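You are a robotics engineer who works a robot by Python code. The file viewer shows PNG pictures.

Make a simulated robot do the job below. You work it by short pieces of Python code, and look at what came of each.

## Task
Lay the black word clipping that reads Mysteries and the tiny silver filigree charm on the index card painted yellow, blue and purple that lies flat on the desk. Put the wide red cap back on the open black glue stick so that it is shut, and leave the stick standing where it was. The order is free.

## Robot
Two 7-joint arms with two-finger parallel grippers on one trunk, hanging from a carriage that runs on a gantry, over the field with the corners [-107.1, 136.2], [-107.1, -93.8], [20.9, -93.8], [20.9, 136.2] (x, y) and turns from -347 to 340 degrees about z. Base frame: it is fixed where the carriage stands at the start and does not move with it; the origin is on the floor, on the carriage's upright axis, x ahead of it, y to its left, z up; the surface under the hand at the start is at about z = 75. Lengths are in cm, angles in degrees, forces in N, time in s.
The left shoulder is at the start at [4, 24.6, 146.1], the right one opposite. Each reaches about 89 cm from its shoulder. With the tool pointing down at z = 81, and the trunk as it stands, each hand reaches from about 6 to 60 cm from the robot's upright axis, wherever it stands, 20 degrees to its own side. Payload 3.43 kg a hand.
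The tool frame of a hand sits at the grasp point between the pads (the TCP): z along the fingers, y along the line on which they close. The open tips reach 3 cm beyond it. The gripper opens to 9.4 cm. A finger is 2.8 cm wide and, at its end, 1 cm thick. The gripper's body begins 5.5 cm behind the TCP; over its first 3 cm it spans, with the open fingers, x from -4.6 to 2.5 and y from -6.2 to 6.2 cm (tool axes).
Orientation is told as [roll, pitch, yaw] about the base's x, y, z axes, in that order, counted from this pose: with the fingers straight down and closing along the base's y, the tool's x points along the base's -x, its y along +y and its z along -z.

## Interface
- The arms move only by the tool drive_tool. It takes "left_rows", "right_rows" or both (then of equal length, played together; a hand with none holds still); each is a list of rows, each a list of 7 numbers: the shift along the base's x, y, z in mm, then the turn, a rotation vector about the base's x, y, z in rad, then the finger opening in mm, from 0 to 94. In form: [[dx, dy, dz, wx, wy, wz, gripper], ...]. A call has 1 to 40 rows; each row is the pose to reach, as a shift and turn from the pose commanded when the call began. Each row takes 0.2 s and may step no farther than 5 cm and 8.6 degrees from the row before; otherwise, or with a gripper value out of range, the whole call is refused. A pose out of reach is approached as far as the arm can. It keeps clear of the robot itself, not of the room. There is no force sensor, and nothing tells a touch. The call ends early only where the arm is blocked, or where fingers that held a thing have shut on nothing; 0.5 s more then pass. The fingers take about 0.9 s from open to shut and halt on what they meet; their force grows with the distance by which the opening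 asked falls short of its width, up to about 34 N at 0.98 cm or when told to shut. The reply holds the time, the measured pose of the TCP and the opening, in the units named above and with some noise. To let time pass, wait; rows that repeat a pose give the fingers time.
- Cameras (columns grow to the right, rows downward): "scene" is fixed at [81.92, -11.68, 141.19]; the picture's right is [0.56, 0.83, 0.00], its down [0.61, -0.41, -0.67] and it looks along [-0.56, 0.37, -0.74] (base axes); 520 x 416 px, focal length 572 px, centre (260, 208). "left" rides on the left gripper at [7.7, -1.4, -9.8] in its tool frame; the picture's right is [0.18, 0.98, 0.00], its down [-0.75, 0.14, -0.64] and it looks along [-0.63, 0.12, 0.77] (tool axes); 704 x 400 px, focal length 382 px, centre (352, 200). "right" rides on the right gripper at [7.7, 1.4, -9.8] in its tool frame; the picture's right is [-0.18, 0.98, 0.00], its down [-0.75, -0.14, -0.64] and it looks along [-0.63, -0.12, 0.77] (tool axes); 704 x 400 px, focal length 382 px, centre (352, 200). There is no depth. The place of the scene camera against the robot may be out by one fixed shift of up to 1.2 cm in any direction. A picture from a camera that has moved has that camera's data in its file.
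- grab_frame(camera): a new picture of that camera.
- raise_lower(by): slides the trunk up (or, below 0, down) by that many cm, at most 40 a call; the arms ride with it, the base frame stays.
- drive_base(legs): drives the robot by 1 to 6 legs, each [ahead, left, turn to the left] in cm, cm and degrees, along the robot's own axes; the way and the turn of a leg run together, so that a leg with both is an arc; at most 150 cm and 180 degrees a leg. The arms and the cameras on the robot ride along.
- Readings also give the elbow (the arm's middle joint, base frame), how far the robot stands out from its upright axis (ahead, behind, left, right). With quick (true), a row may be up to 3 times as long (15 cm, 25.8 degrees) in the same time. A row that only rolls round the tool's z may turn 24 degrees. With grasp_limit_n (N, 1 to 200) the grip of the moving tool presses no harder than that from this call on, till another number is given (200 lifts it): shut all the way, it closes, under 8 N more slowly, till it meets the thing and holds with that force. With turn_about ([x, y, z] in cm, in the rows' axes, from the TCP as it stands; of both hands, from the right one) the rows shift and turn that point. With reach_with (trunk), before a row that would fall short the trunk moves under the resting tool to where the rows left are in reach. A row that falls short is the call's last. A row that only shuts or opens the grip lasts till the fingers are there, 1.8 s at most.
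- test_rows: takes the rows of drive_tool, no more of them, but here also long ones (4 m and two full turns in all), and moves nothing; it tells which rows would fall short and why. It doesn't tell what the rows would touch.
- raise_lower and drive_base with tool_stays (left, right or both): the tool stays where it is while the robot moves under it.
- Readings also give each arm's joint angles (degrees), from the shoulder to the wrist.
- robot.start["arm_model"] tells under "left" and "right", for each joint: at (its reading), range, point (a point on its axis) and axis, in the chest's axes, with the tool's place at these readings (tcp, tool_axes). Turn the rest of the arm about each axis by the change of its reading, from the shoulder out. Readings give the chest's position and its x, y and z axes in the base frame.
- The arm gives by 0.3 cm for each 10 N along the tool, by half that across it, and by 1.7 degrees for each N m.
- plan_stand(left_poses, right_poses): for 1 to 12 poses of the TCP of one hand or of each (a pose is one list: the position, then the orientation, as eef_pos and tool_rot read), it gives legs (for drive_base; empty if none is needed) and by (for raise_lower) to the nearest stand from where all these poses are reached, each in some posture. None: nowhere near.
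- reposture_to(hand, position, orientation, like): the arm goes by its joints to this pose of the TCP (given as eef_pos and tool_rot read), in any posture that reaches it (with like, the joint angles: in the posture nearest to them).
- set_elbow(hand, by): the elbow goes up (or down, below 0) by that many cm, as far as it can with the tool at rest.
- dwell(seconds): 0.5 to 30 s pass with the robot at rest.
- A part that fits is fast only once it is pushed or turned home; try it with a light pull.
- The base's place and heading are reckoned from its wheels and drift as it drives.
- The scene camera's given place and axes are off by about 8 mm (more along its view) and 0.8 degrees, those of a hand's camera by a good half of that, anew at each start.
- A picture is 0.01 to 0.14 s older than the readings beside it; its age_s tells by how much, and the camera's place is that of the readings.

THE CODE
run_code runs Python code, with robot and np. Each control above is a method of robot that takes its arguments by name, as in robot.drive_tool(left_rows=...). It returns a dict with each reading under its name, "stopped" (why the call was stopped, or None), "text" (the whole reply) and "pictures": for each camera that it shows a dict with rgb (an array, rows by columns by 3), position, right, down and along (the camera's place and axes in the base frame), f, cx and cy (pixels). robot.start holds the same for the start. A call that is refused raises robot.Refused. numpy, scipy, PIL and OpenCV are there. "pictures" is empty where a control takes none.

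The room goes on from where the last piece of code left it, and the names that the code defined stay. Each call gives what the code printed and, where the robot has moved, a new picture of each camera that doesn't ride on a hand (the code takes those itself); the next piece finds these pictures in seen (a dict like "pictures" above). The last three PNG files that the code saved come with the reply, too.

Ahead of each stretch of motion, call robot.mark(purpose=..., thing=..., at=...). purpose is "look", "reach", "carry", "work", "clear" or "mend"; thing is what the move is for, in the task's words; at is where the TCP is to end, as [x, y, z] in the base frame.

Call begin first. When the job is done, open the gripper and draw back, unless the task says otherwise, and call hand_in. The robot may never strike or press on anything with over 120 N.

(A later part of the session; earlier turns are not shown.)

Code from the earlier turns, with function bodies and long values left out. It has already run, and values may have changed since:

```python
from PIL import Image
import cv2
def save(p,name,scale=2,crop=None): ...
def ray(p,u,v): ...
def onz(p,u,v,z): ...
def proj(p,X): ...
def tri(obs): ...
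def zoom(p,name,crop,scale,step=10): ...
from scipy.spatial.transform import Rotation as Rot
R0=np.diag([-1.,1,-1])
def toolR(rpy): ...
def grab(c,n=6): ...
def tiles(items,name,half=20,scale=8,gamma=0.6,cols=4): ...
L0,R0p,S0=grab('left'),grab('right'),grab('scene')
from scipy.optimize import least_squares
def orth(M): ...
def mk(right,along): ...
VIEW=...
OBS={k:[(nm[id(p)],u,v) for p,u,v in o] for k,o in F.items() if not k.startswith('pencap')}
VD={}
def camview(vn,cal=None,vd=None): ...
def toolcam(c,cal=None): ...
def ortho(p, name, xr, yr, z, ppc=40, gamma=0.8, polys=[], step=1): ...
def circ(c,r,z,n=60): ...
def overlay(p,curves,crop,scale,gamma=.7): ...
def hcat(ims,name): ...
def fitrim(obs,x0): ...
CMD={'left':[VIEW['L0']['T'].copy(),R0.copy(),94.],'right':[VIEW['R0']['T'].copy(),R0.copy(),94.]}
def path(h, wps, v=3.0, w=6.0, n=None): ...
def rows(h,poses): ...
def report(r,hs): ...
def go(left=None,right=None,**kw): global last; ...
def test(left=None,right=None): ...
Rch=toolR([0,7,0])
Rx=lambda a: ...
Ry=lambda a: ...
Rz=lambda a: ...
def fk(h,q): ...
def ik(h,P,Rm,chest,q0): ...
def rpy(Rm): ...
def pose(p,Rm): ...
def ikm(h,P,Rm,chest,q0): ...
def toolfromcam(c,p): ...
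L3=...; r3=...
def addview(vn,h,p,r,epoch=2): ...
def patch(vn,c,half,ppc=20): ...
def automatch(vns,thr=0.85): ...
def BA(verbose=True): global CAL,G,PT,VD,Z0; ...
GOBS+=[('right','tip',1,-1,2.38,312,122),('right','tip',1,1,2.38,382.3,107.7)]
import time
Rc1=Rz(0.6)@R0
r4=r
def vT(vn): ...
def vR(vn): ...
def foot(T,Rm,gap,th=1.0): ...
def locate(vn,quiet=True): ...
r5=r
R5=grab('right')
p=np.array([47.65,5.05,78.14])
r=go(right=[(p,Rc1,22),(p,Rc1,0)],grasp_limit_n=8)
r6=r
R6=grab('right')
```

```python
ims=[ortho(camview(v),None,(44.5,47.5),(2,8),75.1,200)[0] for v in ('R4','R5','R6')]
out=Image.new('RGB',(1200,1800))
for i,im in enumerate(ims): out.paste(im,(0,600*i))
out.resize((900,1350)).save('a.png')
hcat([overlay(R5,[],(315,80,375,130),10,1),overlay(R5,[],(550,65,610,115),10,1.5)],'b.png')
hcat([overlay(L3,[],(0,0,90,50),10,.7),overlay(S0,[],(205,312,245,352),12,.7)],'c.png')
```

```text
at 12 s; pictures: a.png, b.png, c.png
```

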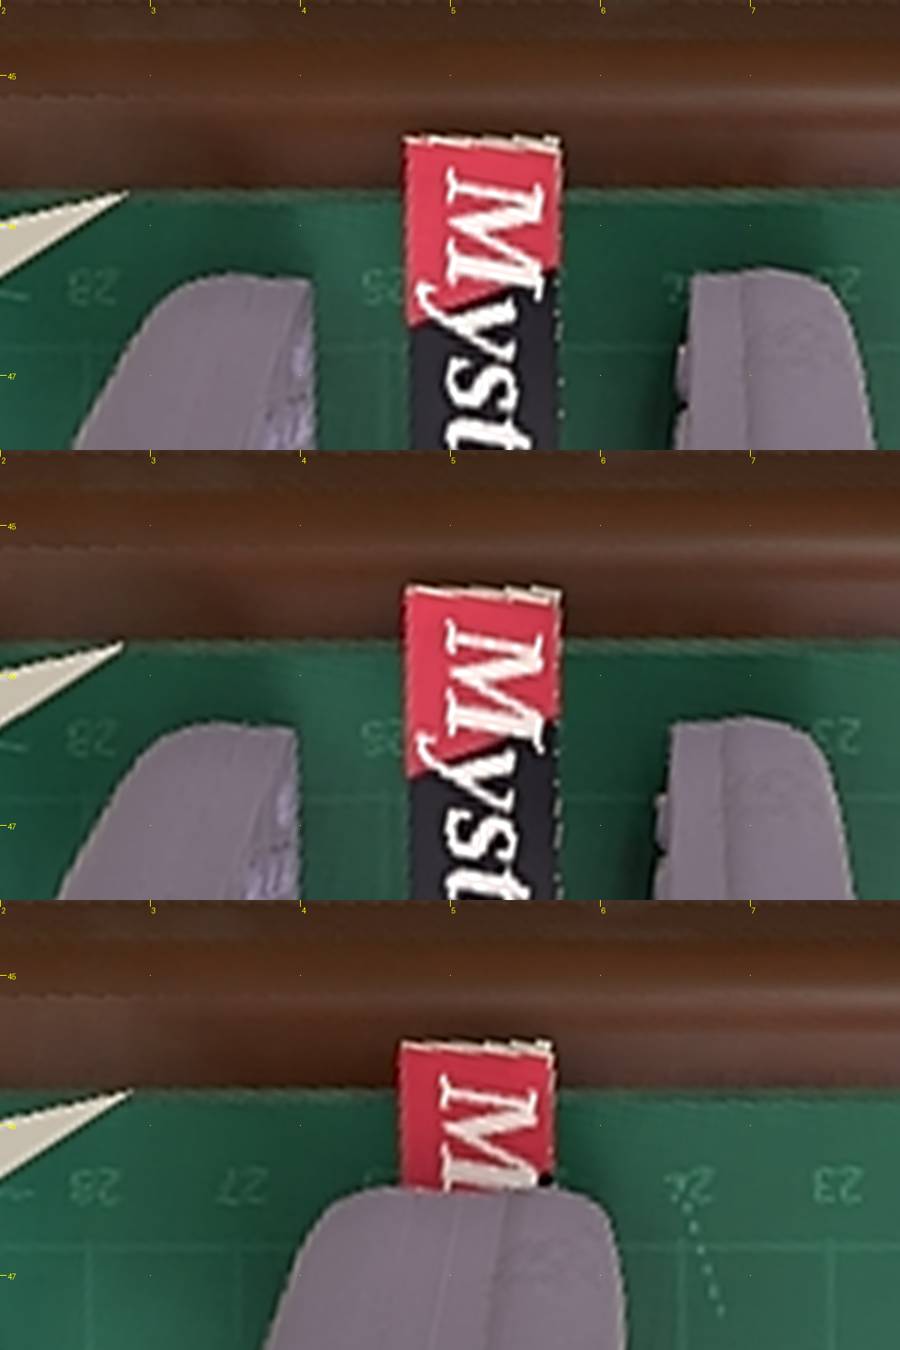

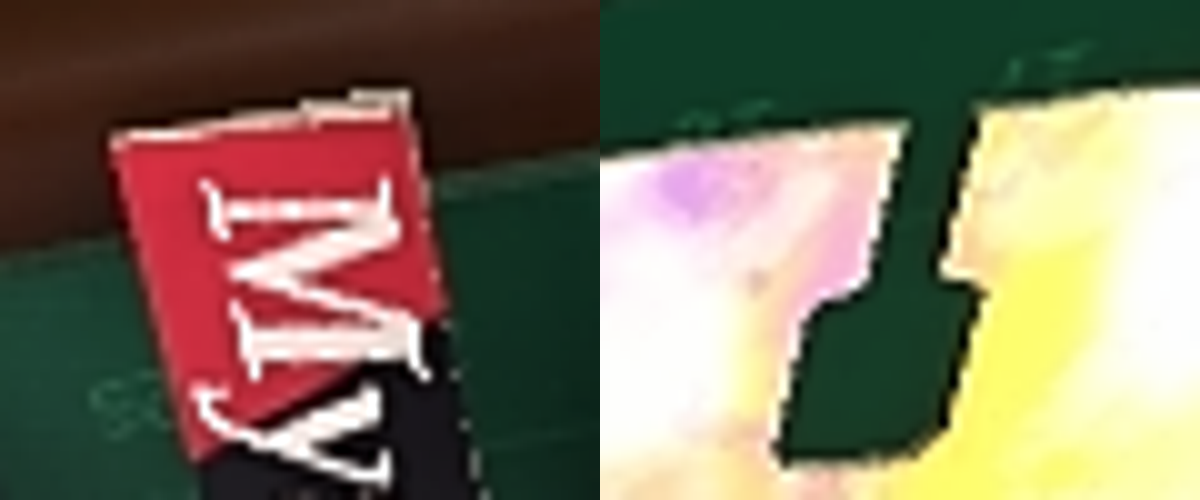

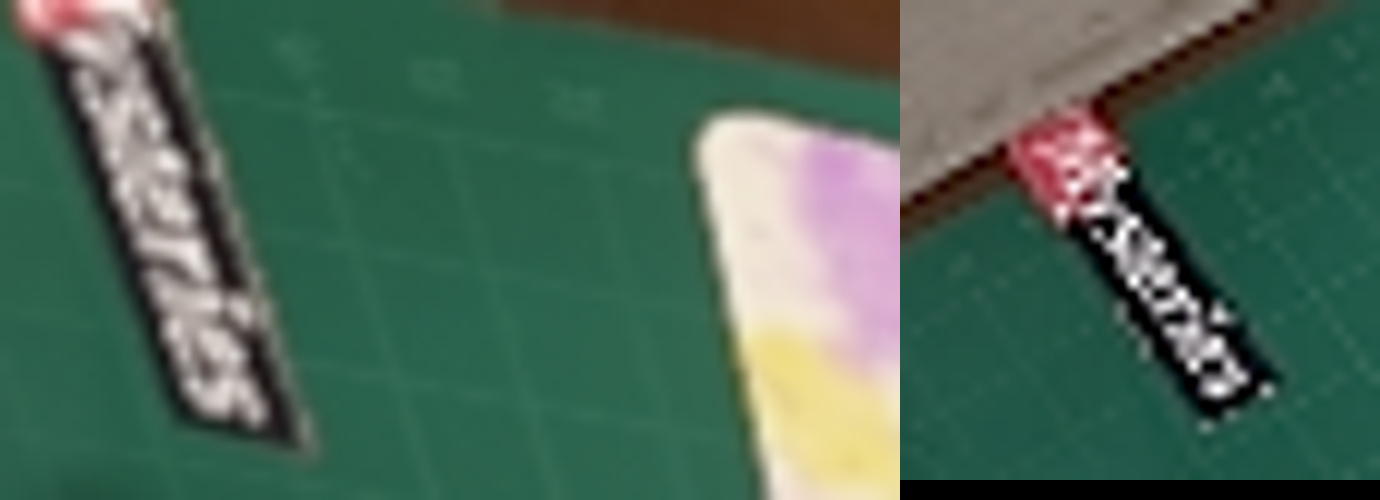

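```python
robot.mark(purpose='mend',thing='black word clipping that reads Mysteries',at=[47.6,5.15,78.2])
r=go(right=[(np.array([47.6,5.0,78.6]),Rc1,0),(np.array([47.6,5.0,78.6]),Rc1,19),(np.array([47.6,5.0,78.2]),Rc1,19)]);r7=r
R7=grab('right');addview('R7','right',R7,r7);locate('R7')
zoom(R7,'a.png',(280,70,420,200),8)
ortho(camview('R7'),'b.png',(44,53),(0,12),Z0,90,polys=foot(vT('R7'),vR('R7'),r['right_finger_gap']))
```

```text
right cmd [47.6  5.  78.2] read [47.55, 4.96, 78.09] diff [-0.05 -0.04 -0.11] rot [-0.1, -0.1, 0.4] roterr [-0.1 -0.1 -0.2] gap 1.9 joints [-6.8, 1.3, -30.0, 77.2, 7.2, -70.5, 22.8]
t 13.2 stopped None chest [16.09, 12.69, 146.02]
R7 cam-derived [47.51  5.1  78.1 ] [-0.09  0.06  0.38] read [47.55, 4.96, 78.09] [-0.1, -0.1, 0.4]
R7 n 11 T [47.584, 4.993, 78.334] rpy [-0.12 -0.17  0.47] res 1.8096873909352098
at 13 s; pictures: scene, a.png, b.png
```

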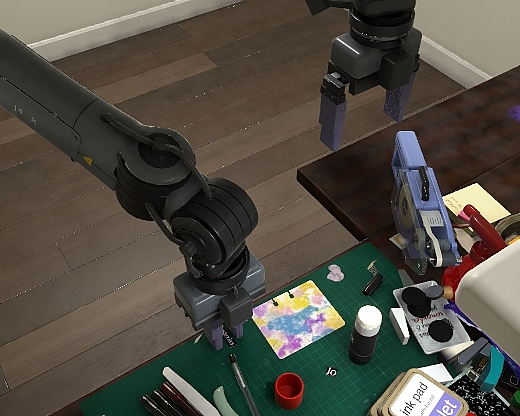

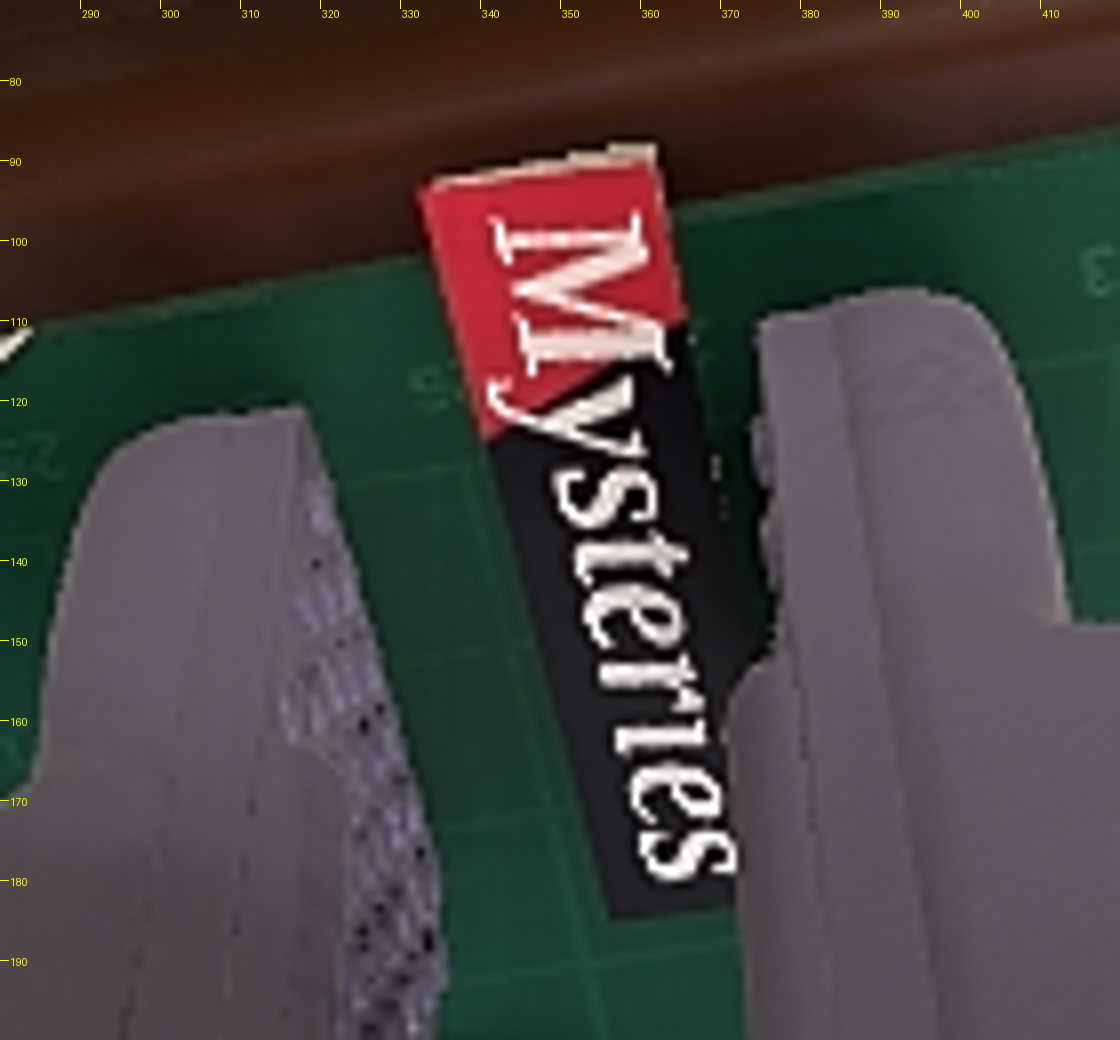

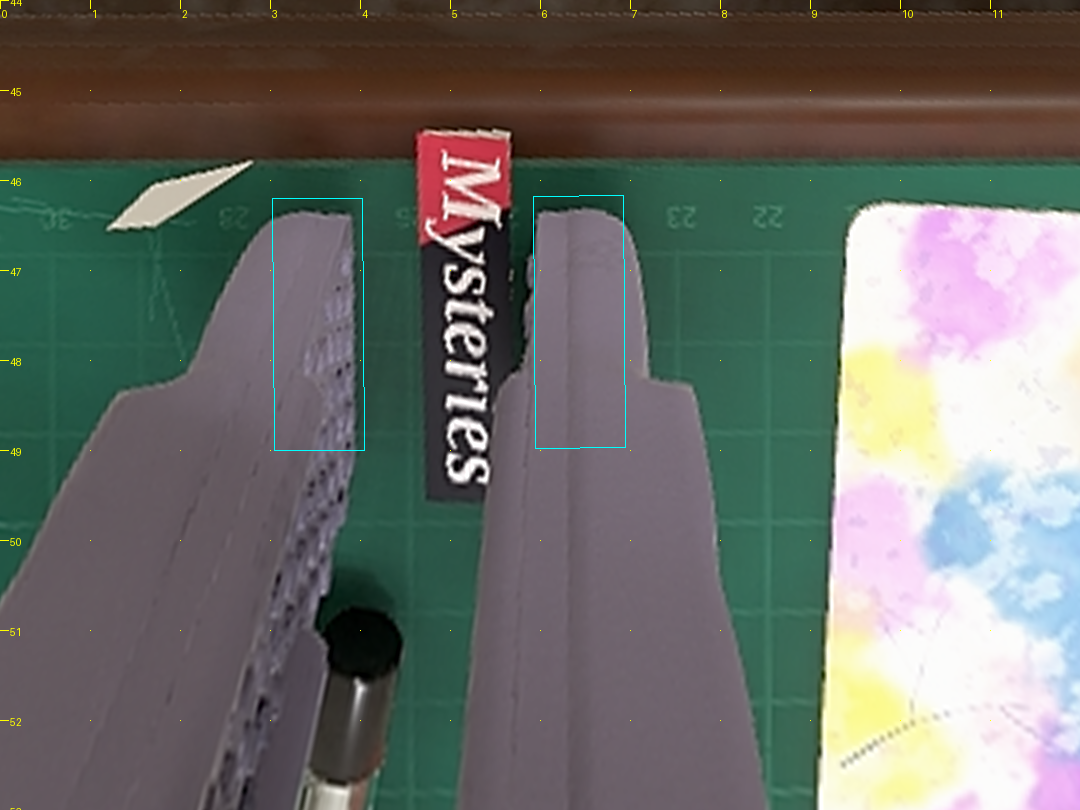

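```python
def gray(p):
    g=np.asarray(p['rgb'],np.float32).mean(2);g=np.log(g+15);g=cv2.GaussianBlur(g,(0,0),0.8)-cv2.GaussianBlur(g,(0,0),5)
    return np.clip(128+g*400,0,255).astype(np.uint8)
def relpose(ref,vn,regions,z=None):
    z=Z0 if z is None else z
    a,b=gray(VIEW[ref]['p']),gray(VIEW[vn]['p']);m=np.zeros(a.shape,np.uint8)
    for x0,y0,x1,y1 in regions: m[y0:y1,x0:x1]=255
    p0=cv2.goodFeaturesToTrack(a,200,0.01,7,mask=m,blockSize=7)
    X=np.array([onz(camview(ref),u+.5,v+.5,z) for u,v in p0[:,0]])
    g=np.array([proj(camview(vn),x)-.5 for x in X],np.float32)[:,None]
    p1,st,_=cv2.calcOpticalFlowPyrLK(a,b,p0,g.copy(),winSize=(17,17),maxLevel=1,flags=cv2.OPTFLOW_USE_INITIAL_FLOW)
    ok=(st[:,0]==1)&(X[:,0]>46);X=X[ok];q=p1[ok,0]+.5
    def f(x):
        c=camview(vn,None,{vn:x});return np.concatenate([np.ravel([(proj(c,Xi)-qi)/.2 for Xi,qi in zip(X,q)]),x/.3])
    s=least_squares(f,VD.get(vn,np.zeros(6)),loss='cauchy');VD[vn]=s.x
    print(vn,'n',len(X),'T',np.round(vT(vn),3).tolist(),'rpy',rpy(vR(vn)),'med',np.median(np.abs(s.fun))*.2)
R7=grab('right');addview('R7','right',R7,r7);locate('R7')
REG=[(20,130,270,175),(430,60,700,250)]
for v in ('R4','R6','R7'): relpose('R5',v,REG)
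print(vT('R5'),rpy(vR('R5')))
```

```text
R7 cam-derived [47.51  5.1  78.1 ] [-0.09  0.06  0.38] read [47.55, 4.96, 78.09] [-0.1, -0.1, 0.4]
R7 n 11 T [47.605, 5.006, 78.301] rpy [-0.06 -0.16  0.47] res 1.1687259316787504
R4 n 187 T [47.616, 5.377, 78.264] rpy [0.05 0.05 0.58] med 0.03891459953980814
R6 n 187 T [47.723, 5.123, 78.231] rpy [-0.01 -0.15  0.5 ] med 0.03777215971055625
R7 n 187 T [47.603, 4.996, 78.311] rpy [-0.04 -0.15  0.51] med 0.04911057486066284
[47.63  5.25 78.2 ] [ 0.05 -0.03  0.55]
at 13 s; pictures: none, as the robot has not moved
```

```python
for rr in (r3,r4,r5,r6,r7): print(fk('right',rr['right_joint angles'])[0]+[16.09,12.7,146.02],rr['right_eef_pos'])
for i in range(6):
    g=robot.grab_frame(camera='right');p=g['pictures']['right'];VIEW['tmp']=dict(VIEW['R7'],p=p);VD['tmp']=VD['R7'];print(p['age_s'],p['position'],end=' ');relpose('R5','tmp',REG)
del VIEW['tmp']
```

```text
[47.46  5.12 84.28] [47.43, 5.23, 84.29]
[47.55  5.33 78.18] [47.57, 5.37, 78.32]
[47.62  5.23 78.12] [47.7, 5.21, 78.18]
[47.7   5.13 78.15] [47.64, 4.99, 78.25]
[47.57  4.96 78.11] [47.55, 4.96, 78.09]
0.122 [39.81  6.46 87.91] tmp n 187 T [47.603, 4.996, 78.311] rpy [-0.04 -0.15  0.52] med 0.0831327690790915
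0.122 [39.81  6.46 87.91] tmp n 187 T [47.603, 4.997, 78.311] rpy [-0.04 -0.15  0.51] med 0.053619916825795144
0.122 [39.81  6.46 87.91] tmp n 187 T [47.603, 4.995, 78.311] rpy [-0.04 -0.15  0.51] med 0.052380704406651546
0.122 [39.81  6.46 87.91] tmp n 187 T [47.603, 4.996, 78.311] rpy [-0.04 -0.15  0.51] med 0.049973530205448924
0.122 [39.81  6.46 87.91] tmp n 187 T [47.603, 4.995, 78.311] rpy [-0.04 -0.15  0.52] med 0.08419331665738153
0.122 [39.81  6.46 87.91] tmp n 187 T [47.603, 4.996, 78.311] rpy [-0.04 -0.15  0.51] med 0.052107798322424514
at 13 s; pictures: none, as the robot has not moved
```

```python
CH=np.array([16.09,12.7,146.02])
def fkr(h,r): return np.round(fk(h,r[h+'_joint angles'])[0]+CH,3).tolist()
p=np.array([47.6,5.15,78.2])
r=go(right=[(p,Rc1,19),(p,Rc1,0)],grasp_limit_n=2);r8=r;print(fkr('right',r))
time.sleep(.4)
R8=grab('right');addview('R8','right',R8,r8);relpose('R5','R8',REG);print(R8['age_s'])
zoom(R8,'a.png',(280,70,420,200),8)
```

```text
right cmd [47.6   5.15 78.2 ] read [47.62, 5.22, 78.31] diff [0.02 0.07 0.11] rot [0.0, 0.0, 0.5] roterr [ 0.   0.  -0.1] gap 0.0 joints [-6.7, 1.1, -30.0, 77.1, 7.2, -70.6, 22.8]
t 14.5 stopped None chest [16.09, 12.7, 146.02]
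[47.608, 5.147, 78.157]
R8 cam-derived [47.61  5.18 78.1 ] [0.02 0.01 0.51] read [47.62, 5.22, 78.31] [0.0, 0.0, 0.5]
R8 n 187 T [47.639, 5.189, 78.235] rpy [ 0.01 -0.14  0.55] med 0.04251136902689723
0.136
at 15 s; pictures: scene, a.png
```

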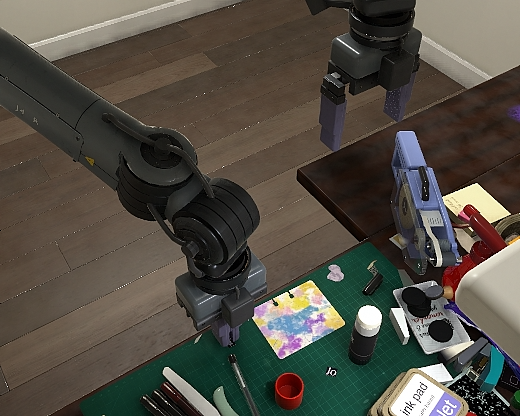

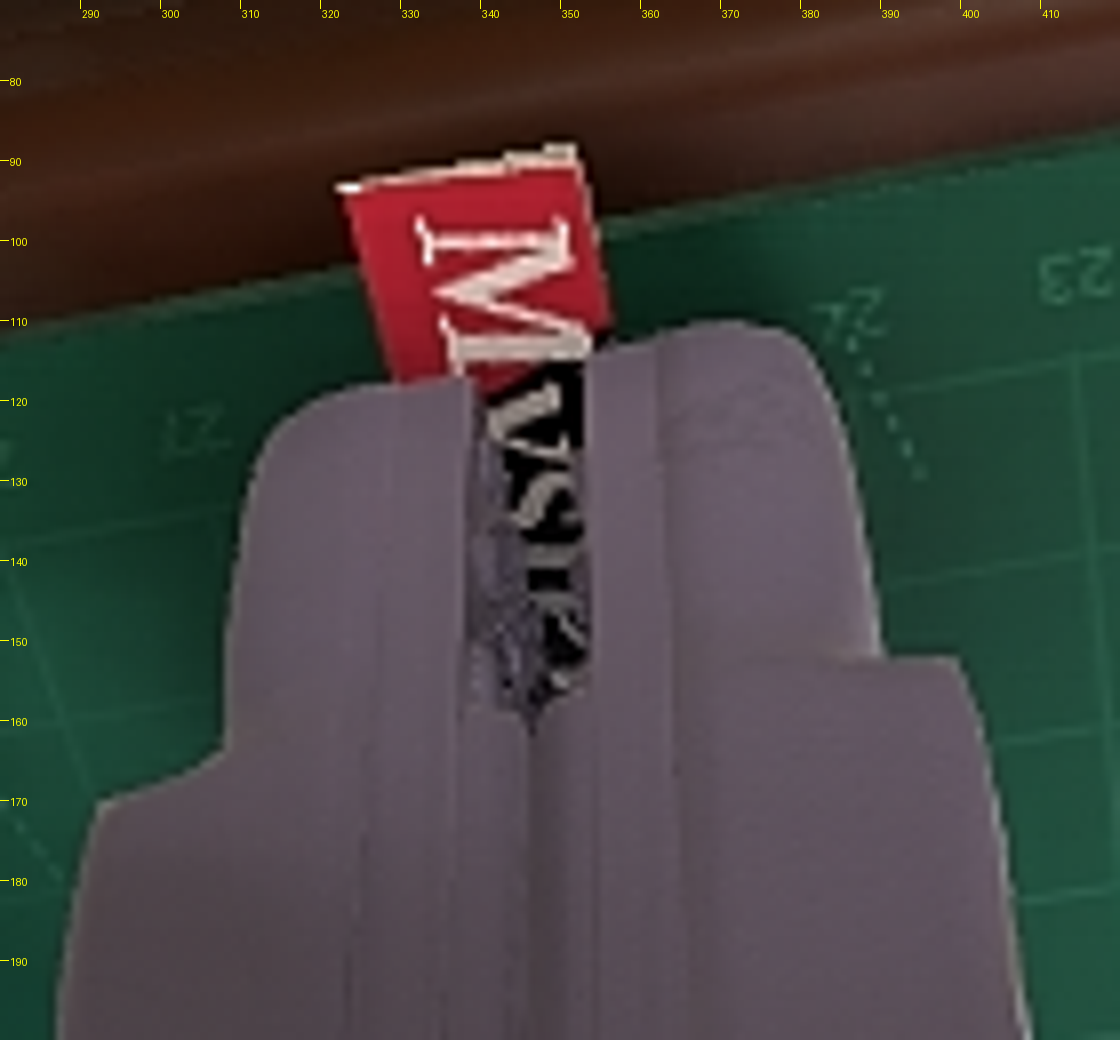

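```python
Redge=Ry(-90)@Rz(-90)@R0; print(Redge)
Rlay=Ry(-45)@Rz(-90)@R0
for yaw in (-90,90):
  for dz in (0,6,10,14):
    dd=np.array([0,0,dz]);A=Ry(-90)@Rz(yaw)@R0;B=Ry(-45)@Rz(yaw)@R0
    print(yaw,dz,end=' ');test(right=[(dd+[45,5.2,82],R0,20),(dd+[38,5.2,77],A,20),(dd+[42,5.2,75.3],A,20),(dd+[42,5.2,78],A,20),(dd+[47.5,12.5,79.8],B,20),(dd+[46,12.5,84],B,20),(dd+[58.9,7.1,86],R0,20),(dd+[58.9,7.1,79],R0,20)])
for dz in (6,10): print('left',dz,end=' ');test(left=[(CMD['left'][0]+[0,0,dz],R0,94)])
ims=[ortho(camview(v),None,(41,47),(6.2,9.2),75.1,100,gamma=.5)[0] for v in ('R3','R5','S0')]+[ortho(camview('R0'),None,(41,47),(-17,-14),75.1,100,gamma=.5)[0],ortho(camview('L3'),None,(41,47),(21,24),75.1,100,gamma=.5)[0]]
hcat(ims,'a.png')
for v in ('R3','R5','S0','R0','L3'): print(v,camview(v)['position'])
```

```text
[[-0.  0.  1.]
 [ 1.  0.  0.]
 [-0.  1. -0.]]
-90 0 right hand would fall short: row 2, 3, 4, 5 (row 2: the arm would meet the robot's body; short by 1.0 cm and 15.0 degrees; another posture of the arm reaches the last pose; with reach_with the robot looks for a place from which the rows are in reach)
-90 6 right hand would fall short: row 3, 4 (row 3: the arm would meet the robot's body; short by 4.2 cm and 3.0 degrees; another posture of the arm reaches the last pose; with reach_with the robot looks for a place from which the rows are in reach)
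-90 10 every row is in reach
-90 14 every row is in reach
90 0 right hand would fall short: row 2, 3, 4, 5 (row 2: the arm would meet the robot's body; short by 2.1 cm and 29.0 degrees; another posture of the arm reaches the last pose; with reach_with the robot looks for a place from which the rows are in reach)
90 6 right hand would fall short: row 2, 3, 4 (row 2: joint 3, 6 at its end (1 is at the shoulder); short by 1.1 cm and 18.0 degrees; another posture of the arm reaches the last pose; with reach_with the robot looks for a place from which the rows are in reach)
90 10 right hand would fall short: row 2, 3, 4, 5 (row 2: joint 3, 6 at its end (1 is at the shoulder); short by 2.2 cm and 32.0 degrees; another posture of the arm reaches the last pose; with reach_with the robot looks for a place from which the rows are in reach)
90 14 right hand would fall short: row 2, 3, 4, 5 (row 2: joint 6 at its end (1 is at the shoulder); short by 3.3 cm and 45.0 degrees; another posture of the arm reaches the last pose; with reach_with the robot looks for a place from which the rows are in reach)
left 6 every row is in reach
left 10 left hand would fall short: row 1 (row 1: the arm would meet the robot's body; short by 2.8 cm and 0.0 degrees; the last pose is in reach with the trunk moved by -5.0 cm; with reach_with the robot looks for a place from which the rows are in reach)
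R3 [39.91  6.53 93.53]
R5 [40.07  6.53 87.36]
S0 [ 81.69 -12.05 140.42]
R0 [ 38.63  -2.54 112.45]
L3 [ 34.88  28.94 106.14]
at 15 s; pictures: scene, a.png
```

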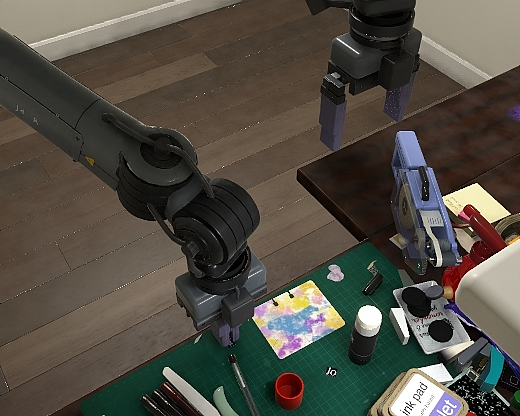

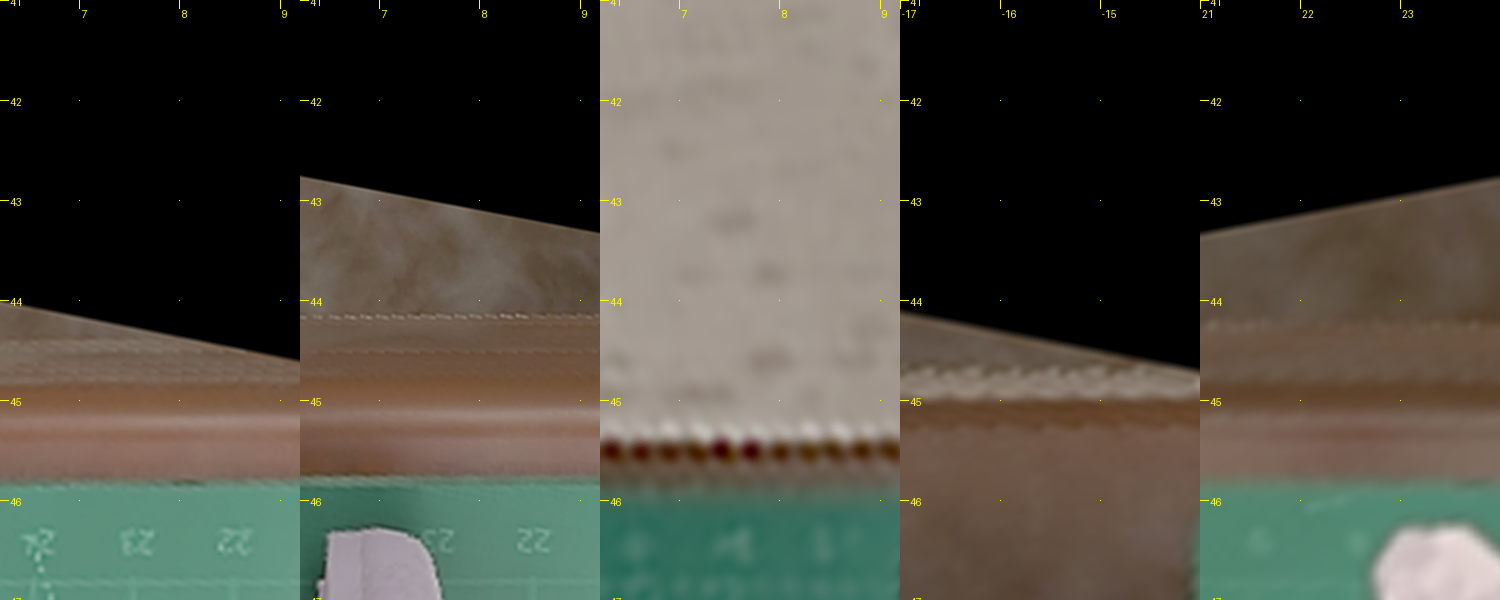

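```python
robot.mark(purpose='work',thing='black word clipping that reads Mysteries',at=[46.3,5.15,78.2])
r=go(right=[(np.array([47.6,5.15,78.17]),Rc1,0)]+[(np.array([47.6-s,5.15,78.17]),Rc1,0) for s in (0.25,0.65,1.05,1.3)]);r9=r;print(fkr('right',r))
time.sleep(.3)
R9=grab('right');addview('R9','right',R9,r9);relpose('R5','R9',REG);print(R9['age_s'])
ortho(camview('R9'),'a.png',(43,53),(0,12),Z0,90,gamma=.6)
```

```text
right cmd [46.3   5.15 78.17] read [46.3, 5.12, 78.26] diff [-0.   -0.03  0.09] rot [0.0, -0.1, 0.4] roterr [ 0.  -0.1 -0.2] gap 0.0 joints [-8.5, 2.1, -31.1, 79.0, 8.1, -70.5, 23.1]
t 15.8 stopped None chest [16.08, 12.7, 146.01]
[46.186, 5.055, 78.142]
R9 cam-derived [46.29  5.13 78.22] [-0.05 -0.1   0.39] read [46.3, 5.12, 78.26] [0.0, -0.1, 0.4]
R9 n 187 T [46.386, 5.12, 78.24] rpy [ 0.   -0.18  0.52] med 0.18949130761478727
0.133
at 16 s; pictures: scene, a.png
```

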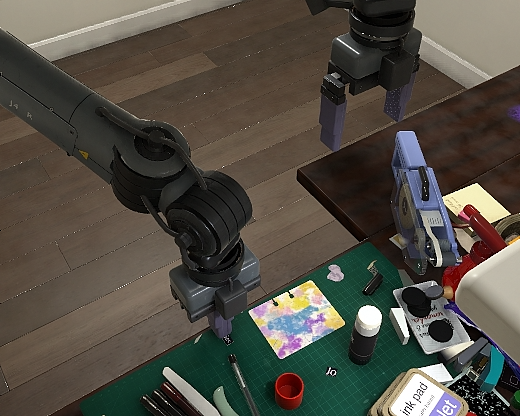

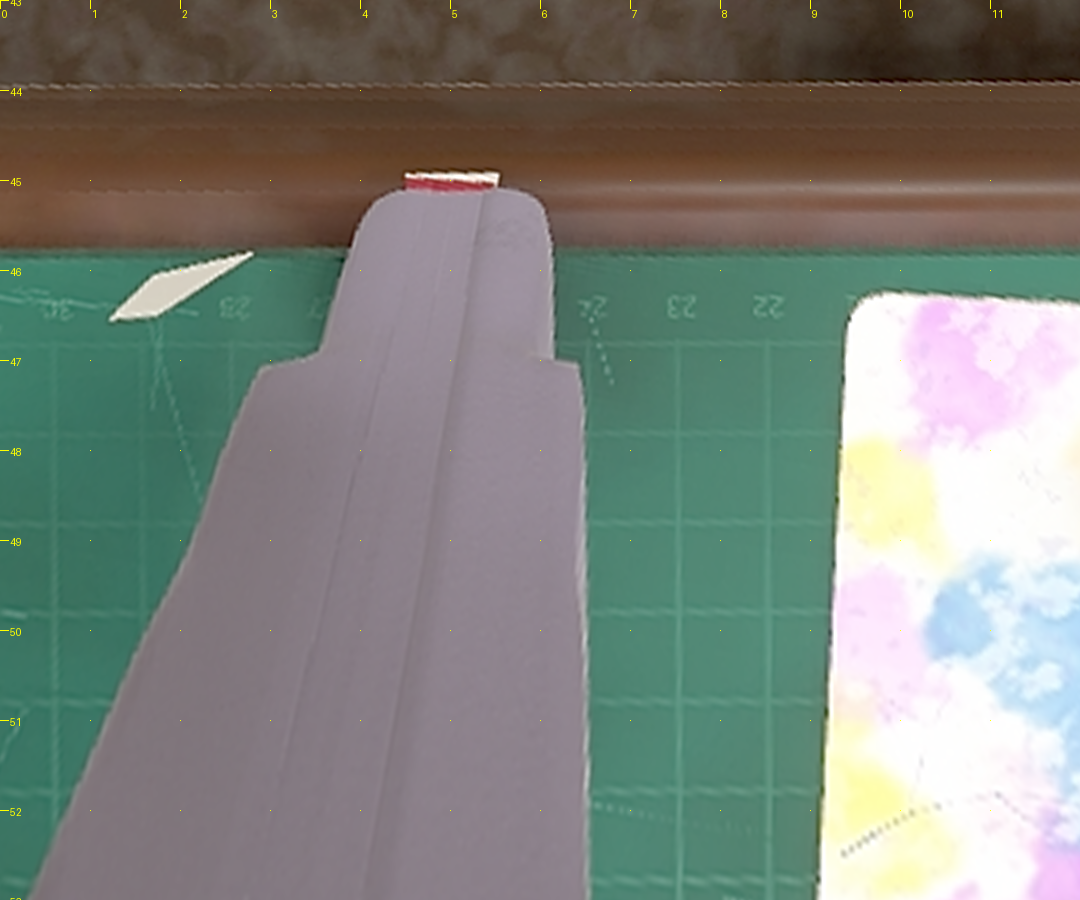

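```python
def farend(name):
    ims=[]
    for c,vn in (('left','L3'),('scene','S0')):
        p=camview(vn);p['rgb']=grab(c)['rgb'];ims.append(ortho(p,None,(43,52),(2.5,7.5),Z0,70,gamma=.6)[0])
    return ims
i0=farend('')
r=go(right=[(np.array([46.3-s,5.15,78.17]),Rc1,0) for s in (0.2,0.55,0.8)]);r10=r;print(fkr('right',r))
time.sleep(.3)
hcat(i0+farend(''),'a.png')
R10=grab('right');addview('R10','right',R10,r10);relpose('R9','R10',REG)
ortho(camview('R10'),'b.png',(42,50),(0,12),Z0,70,gamma=.6)
```

```text
right cmd [45.5   5.15 78.17] read [45.51, 5.16, 78.22] diff [0.01 0.01 0.05] rot [0.0, -0.1, 0.5] roterr [ 0.  -0.1 -0.1] gap 0.0 joints [-9.3, 2.5, -31.6, 79.9, 8.4, -70.4, 23.3]
t 16.8 stopped None chest [16.08, 12.7, 146.01]
[45.577, 5.13, 78.196]
R10 cam-derived [45.64  5.2  78.13] [-0.01 -0.08  0.46] read [45.51, 5.16, 78.22] [0.0, -0.1, 0.5]
R10 n 138 T [45.519, 5.186, 78.238] rpy [-0.01 -0.14  0.56] med 0.10492812600766399
at 17 s; pictures: scene, a.png, b.png
```

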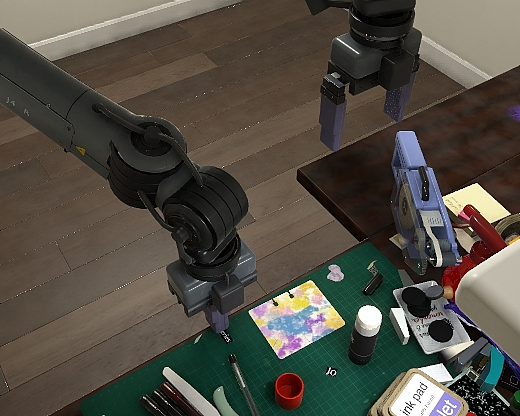

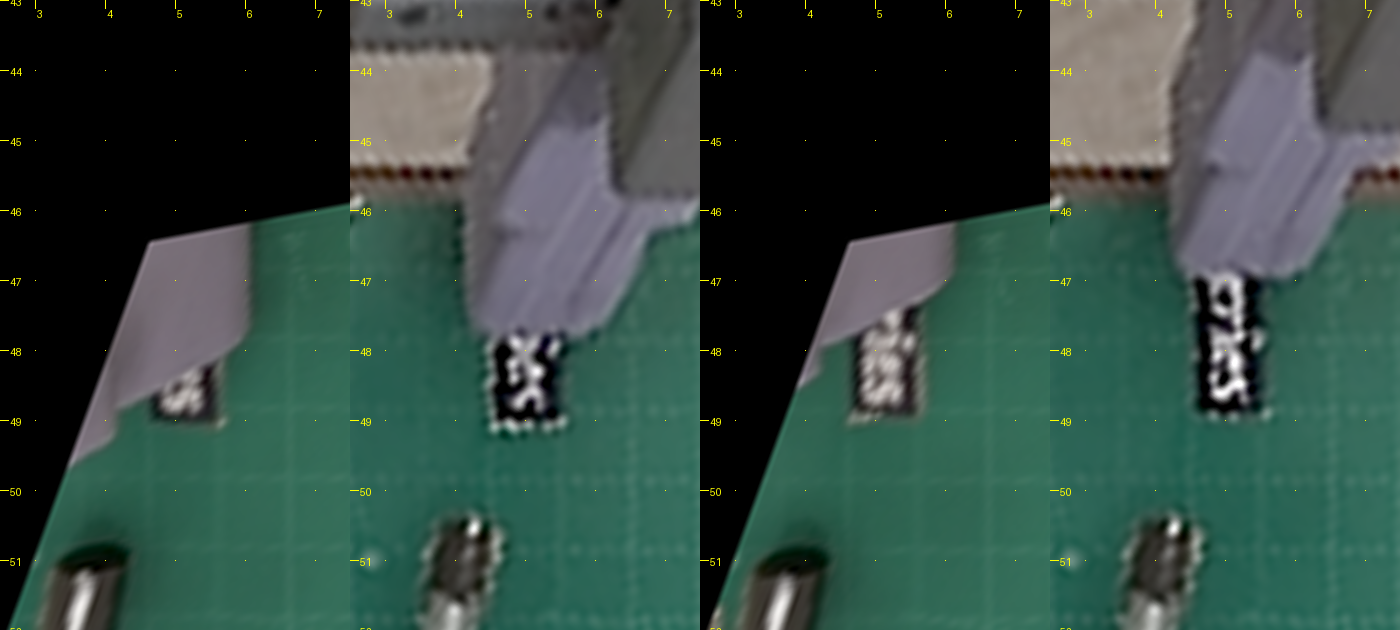

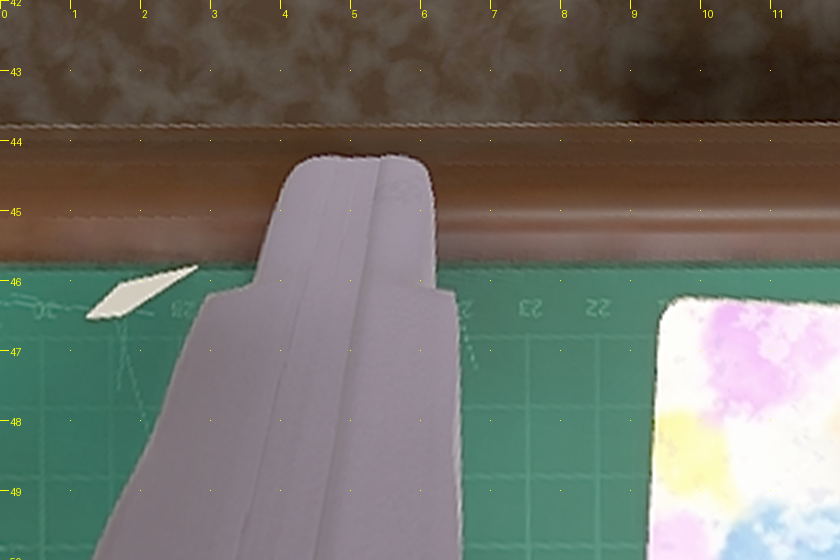

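```python
OLDV={k:VIEW.pop(k) for k in ['R6','R7','R8','R9','R10']}
for k in OBS: OBS[k]=[o for o in OBS[k] if o[0] in VIEW]
GOBS=[(c,k,sx,sy,gap+0.12 if k=='tip' else gap,u,v) for c,k,sx,sy,gap,u,v in GOBS]
BA(False);print(Z0,vT('R5'),PT['stick_top'],PT['charm'])
def tipto(E,Rm,gap_mm,sy=1,sx=0): return np.array(E,float)-Rm@np.array([1.4*sx,sy*gap_mm/20,3])
Rhook=Ry(-30)@Rz(-90)@R0
print(tipto([49.3,5.1,75.9],Rhook,56))
test(right=[([45.5,5.15,80],R0,20),(tipto([49.3,5.1,75.9],Rhook,56),Rhook,56),(tipto([48.2,5.1,75.2],Rhook,56),Rhook,56)])
dd=np.array([0,0,11])
test(right=[(dd+tipto([48.2,5.1,75.2],Rhook,56),Rhook,56),(dd+[41,5.1,75.5],Redge,20),(dd+[42,5.1,75.3],Redge,20),(dd+[42,5.2,78],Redge,20),(dd+[47.5,12,79.8],Rlay,20),(dd+[46,12,84],Rlay,20),(dd+[58.9,7.1,86],R0,20),(dd+[58.9,7.1,79],R0,20)],left=[([50,28,96.8],Rch,22)]*8)
```

```text
{'left': array([-0.74,  0.49,  0.32, -0.09, -0.07, -0.12]), 'right': array([-0.06, -0.02,  0.49, -0.16, -0.18,  0.73]), 'scene': array([-0.25, -0.36, -0.66,  0.28, -0.17, -0.02])} {'L0': array([-0.  , -0.01, -0.01,  0.  ,  0.01,  0.  ]), 'R0': array([ 0.01,  0.01, -0.  ,  0.  , -0.01, -0.  ]), 'L1': array([-0.02, -0.02, -0.  , -0.02,  0.02, -0.02]), 'R1': array([ 0.  , -0.01, -0.01, -0.03,  0.  , -0.01]), 'R2': array([ 0.02,  0.03,  0.01,  0.01, -0.02, -0.01]), 'L3': array([ 0.01,  0.04,  0.  ,  0.03, -0.01,  0.01]), 'R3': array([ 0.04, -0.07,  0.05, -0.02, -0.02, -0.02]), 'R4': array([ 0.01, -0.02, -0.04, -0.  ,  0.  , -0.01]), 'R5': array([-0.04,  0.05,  0.02,  0.03,  0.  ,  0.05])} [ 1.38  2.98  2.49 -6.43  2.13  3.88 75.24  0.04 -0.05  0.03 -0.04 -0.01
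 -0.01] cost 32.32176392068483
sd {'left': array([0.04, 0.02, 0.06, 0.13, 0.09, 0.06]), 'right': array([0.04, 0.03, 0.06, 0.14, 0.11, 0.07]), 'scene': array([0.4 , 0.34, 0.34, 0.29, 0.29, 0.21])} [0.02 0.05 0.07 0.07 0.03 0.05 0.08 0.06 0.09 0.11 0.05 0.07 0.08]
75.2433476815231 [47.65  5.23 78.2 ] [59.26 17.72 84.17] [50.43 27.87 75.25]
[45.38  5.1  77.1 ]
every row is in reach
every row is in reach
at 17 s; pictures: scene
```

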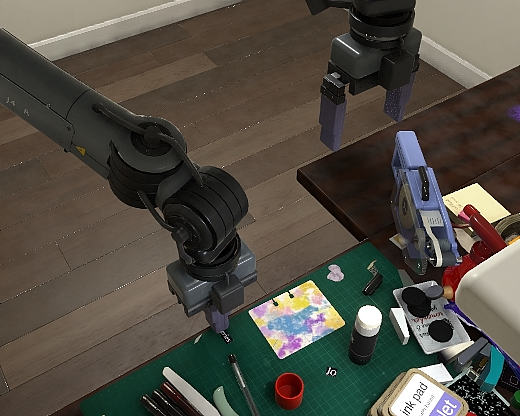

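```python
def fingerpts(T,Rm,g):
    return np.array([T+Rm@np.array([sx*1.5,sy*(g/20+t),z]) for sx in (-1,0,1) for sy in (-1,1) for z in np.linspace(3,-5.5,18) for t in (0,1.0 if z>0 else 1.5)])
def deskclear(ps,xe=45.1,zt=75.22):
    out=[]
    for T,Rm,g in ps:
        Q=fingerpts(T,Rm,g);out.append(np.min(np.maximum(xe-Q[:,0],Q[:,2]-zt)))
    return np.round(out,2)
ps=path('right',[([45.5,5.15,79.2],Rc1,0),([45.6,5.1,80.2],Ry(-5)@Rz(-45)@R0,60),([45.4,5.1,79.6],Ry(-18)@Rz(-80)@R0,60),(tipto([49.2,5.1,75.8],Rhook,60),Rhook,60)],v=1.0,w=8)
print(len(ps),deskclear(ps))
assert deskclear(ps)[1:].min()>0.2
robot.mark(purpose='mend',thing='black word clipping that reads Mysteries',at=ps[-1][0].tolist())
r=go(right=ps,grasp_limit_n=200);r11=r;print(fkr('right',r))
time.sleep(.3)
R11=grab('right');addview('R11','right',R11,r11);print(R11['age_s'])
save(R11,'a.png',2)
ortho(camview('R11'),'b.png',(42,54),(0,12),Z0,70,gamma=.6,polys=foot(vT('R11'),vR('R11'),r['right_finger_gap']))
```

```text
19 [0.07 0.45 0.94 1.17 1.41 1.6  1.72 1.79 1.82 1.67 1.53 1.32 1.19 1.32
 1.24 1.18 0.98 0.68 0.58]
right cmd [45.1  5.1 76.9] read [45.06, 5.08, 76.87] diff [-0.04 -0.02 -0.03] rot [30.2, 0.3, -90.0] roterr [ 0.3 -0.2 -0. ] gap 5.83 joints [-23.9, -7.3, -23.0, 79.0, 25.2, -25.7, 87.0]
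t 21.1 stopped None chest [16.09, 12.7, 146.01]
[45.229, 5.058, 76.886]
R11 cam-derived [45.2   5.06 76.97] [ 30.22   0.26 -90.12] read [45.06, 5.08, 76.87] [30.2, 0.3, -90.0]
0.122
at 21 s; pictures: scene, a.png, b.png
```

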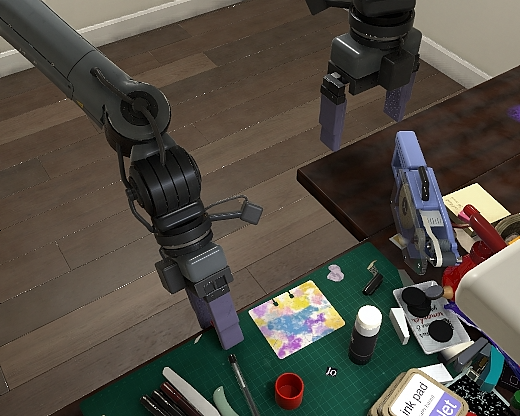

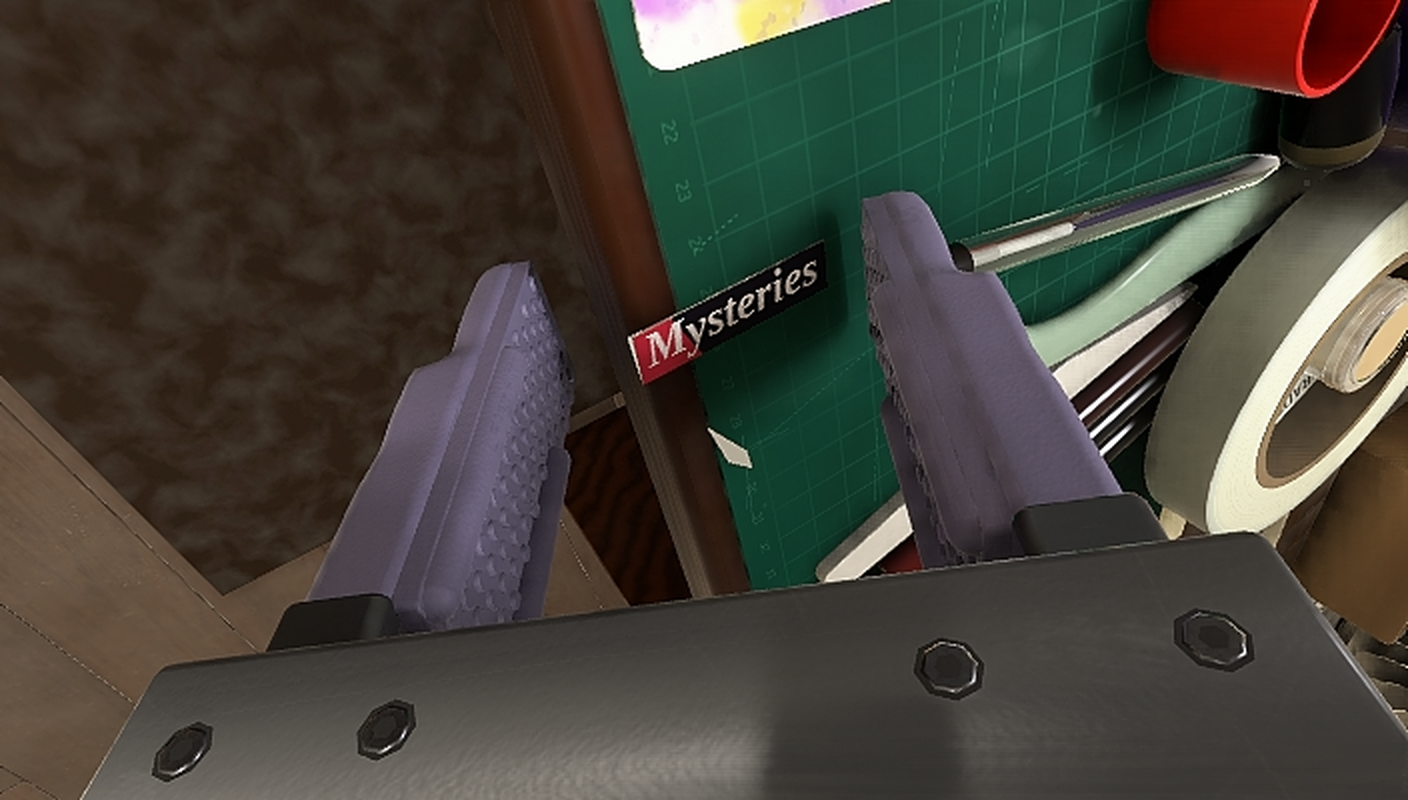

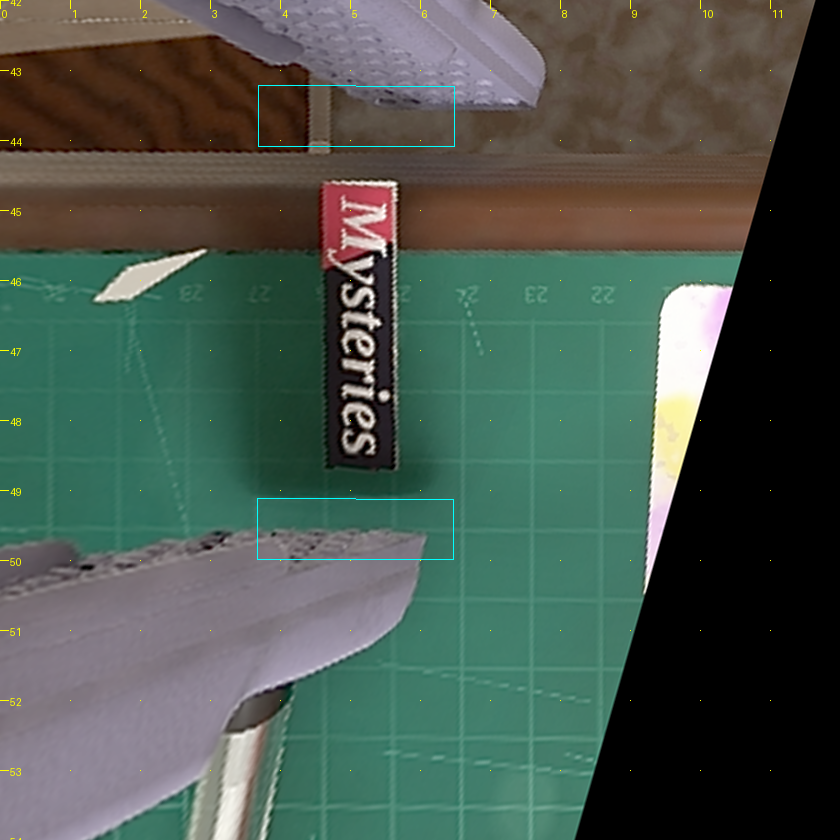

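```python
p=CMD['right'][0].copy()
robot.mark(purpose='work',thing='black word clipping that reads Mysteries',at=(p+[-0.85,0,-0.65]).tolist())
r=go(right=[(p+[dx,0,dz],Rhook,60) for dx,dz in ((0.05,-0.4),(0.05,-0.65),(-0.15,-0.65),(-0.5,-0.65),(-0.77,-0.65),(-0.85,-0.65))]);r12=r;print(fkr('right',r))
time.sleep(.3)
R12=grab('right');addview('R12','right',R12,r12);print(R12['age_s'])
hcat([ortho(camview('R12'),None,(42,52),(1,10),Z0,70,gamma=.6,polys=foot(vT('R12'),vR('R12'),r['right_finger_gap']))[0],ortho(camview('R5'),None,(42,52),(1,10),Z0,70,gamma=.6)[0]],'b.png')
zoom(R12,'a.png',(230,70,490,230),5)
```

```text
right cmd [44.25  5.1  76.25] read [44.2, 5.13, 76.23] diff [-0.05  0.03 -0.02] rot [30.5, 0.1, -89.8] roterr [ 0.1 -0.5  0.2] gap 5.84 joints [-24.6, -7.4, -23.0, 77.9, 25.0, -23.9, 87.3]
t 22.8 stopped None chest [16.09, 12.71, 146.02]
[44.19, 5.167, 76.221]
R12 cam-derived [44.43  5.01 76.35] [ 30.47   0.07 -90.01] read [44.2, 5.13, 76.23] [30.5, 0.1, -89.8]
0.135
at 23 s; pictures: scene, b.png, a.png
```

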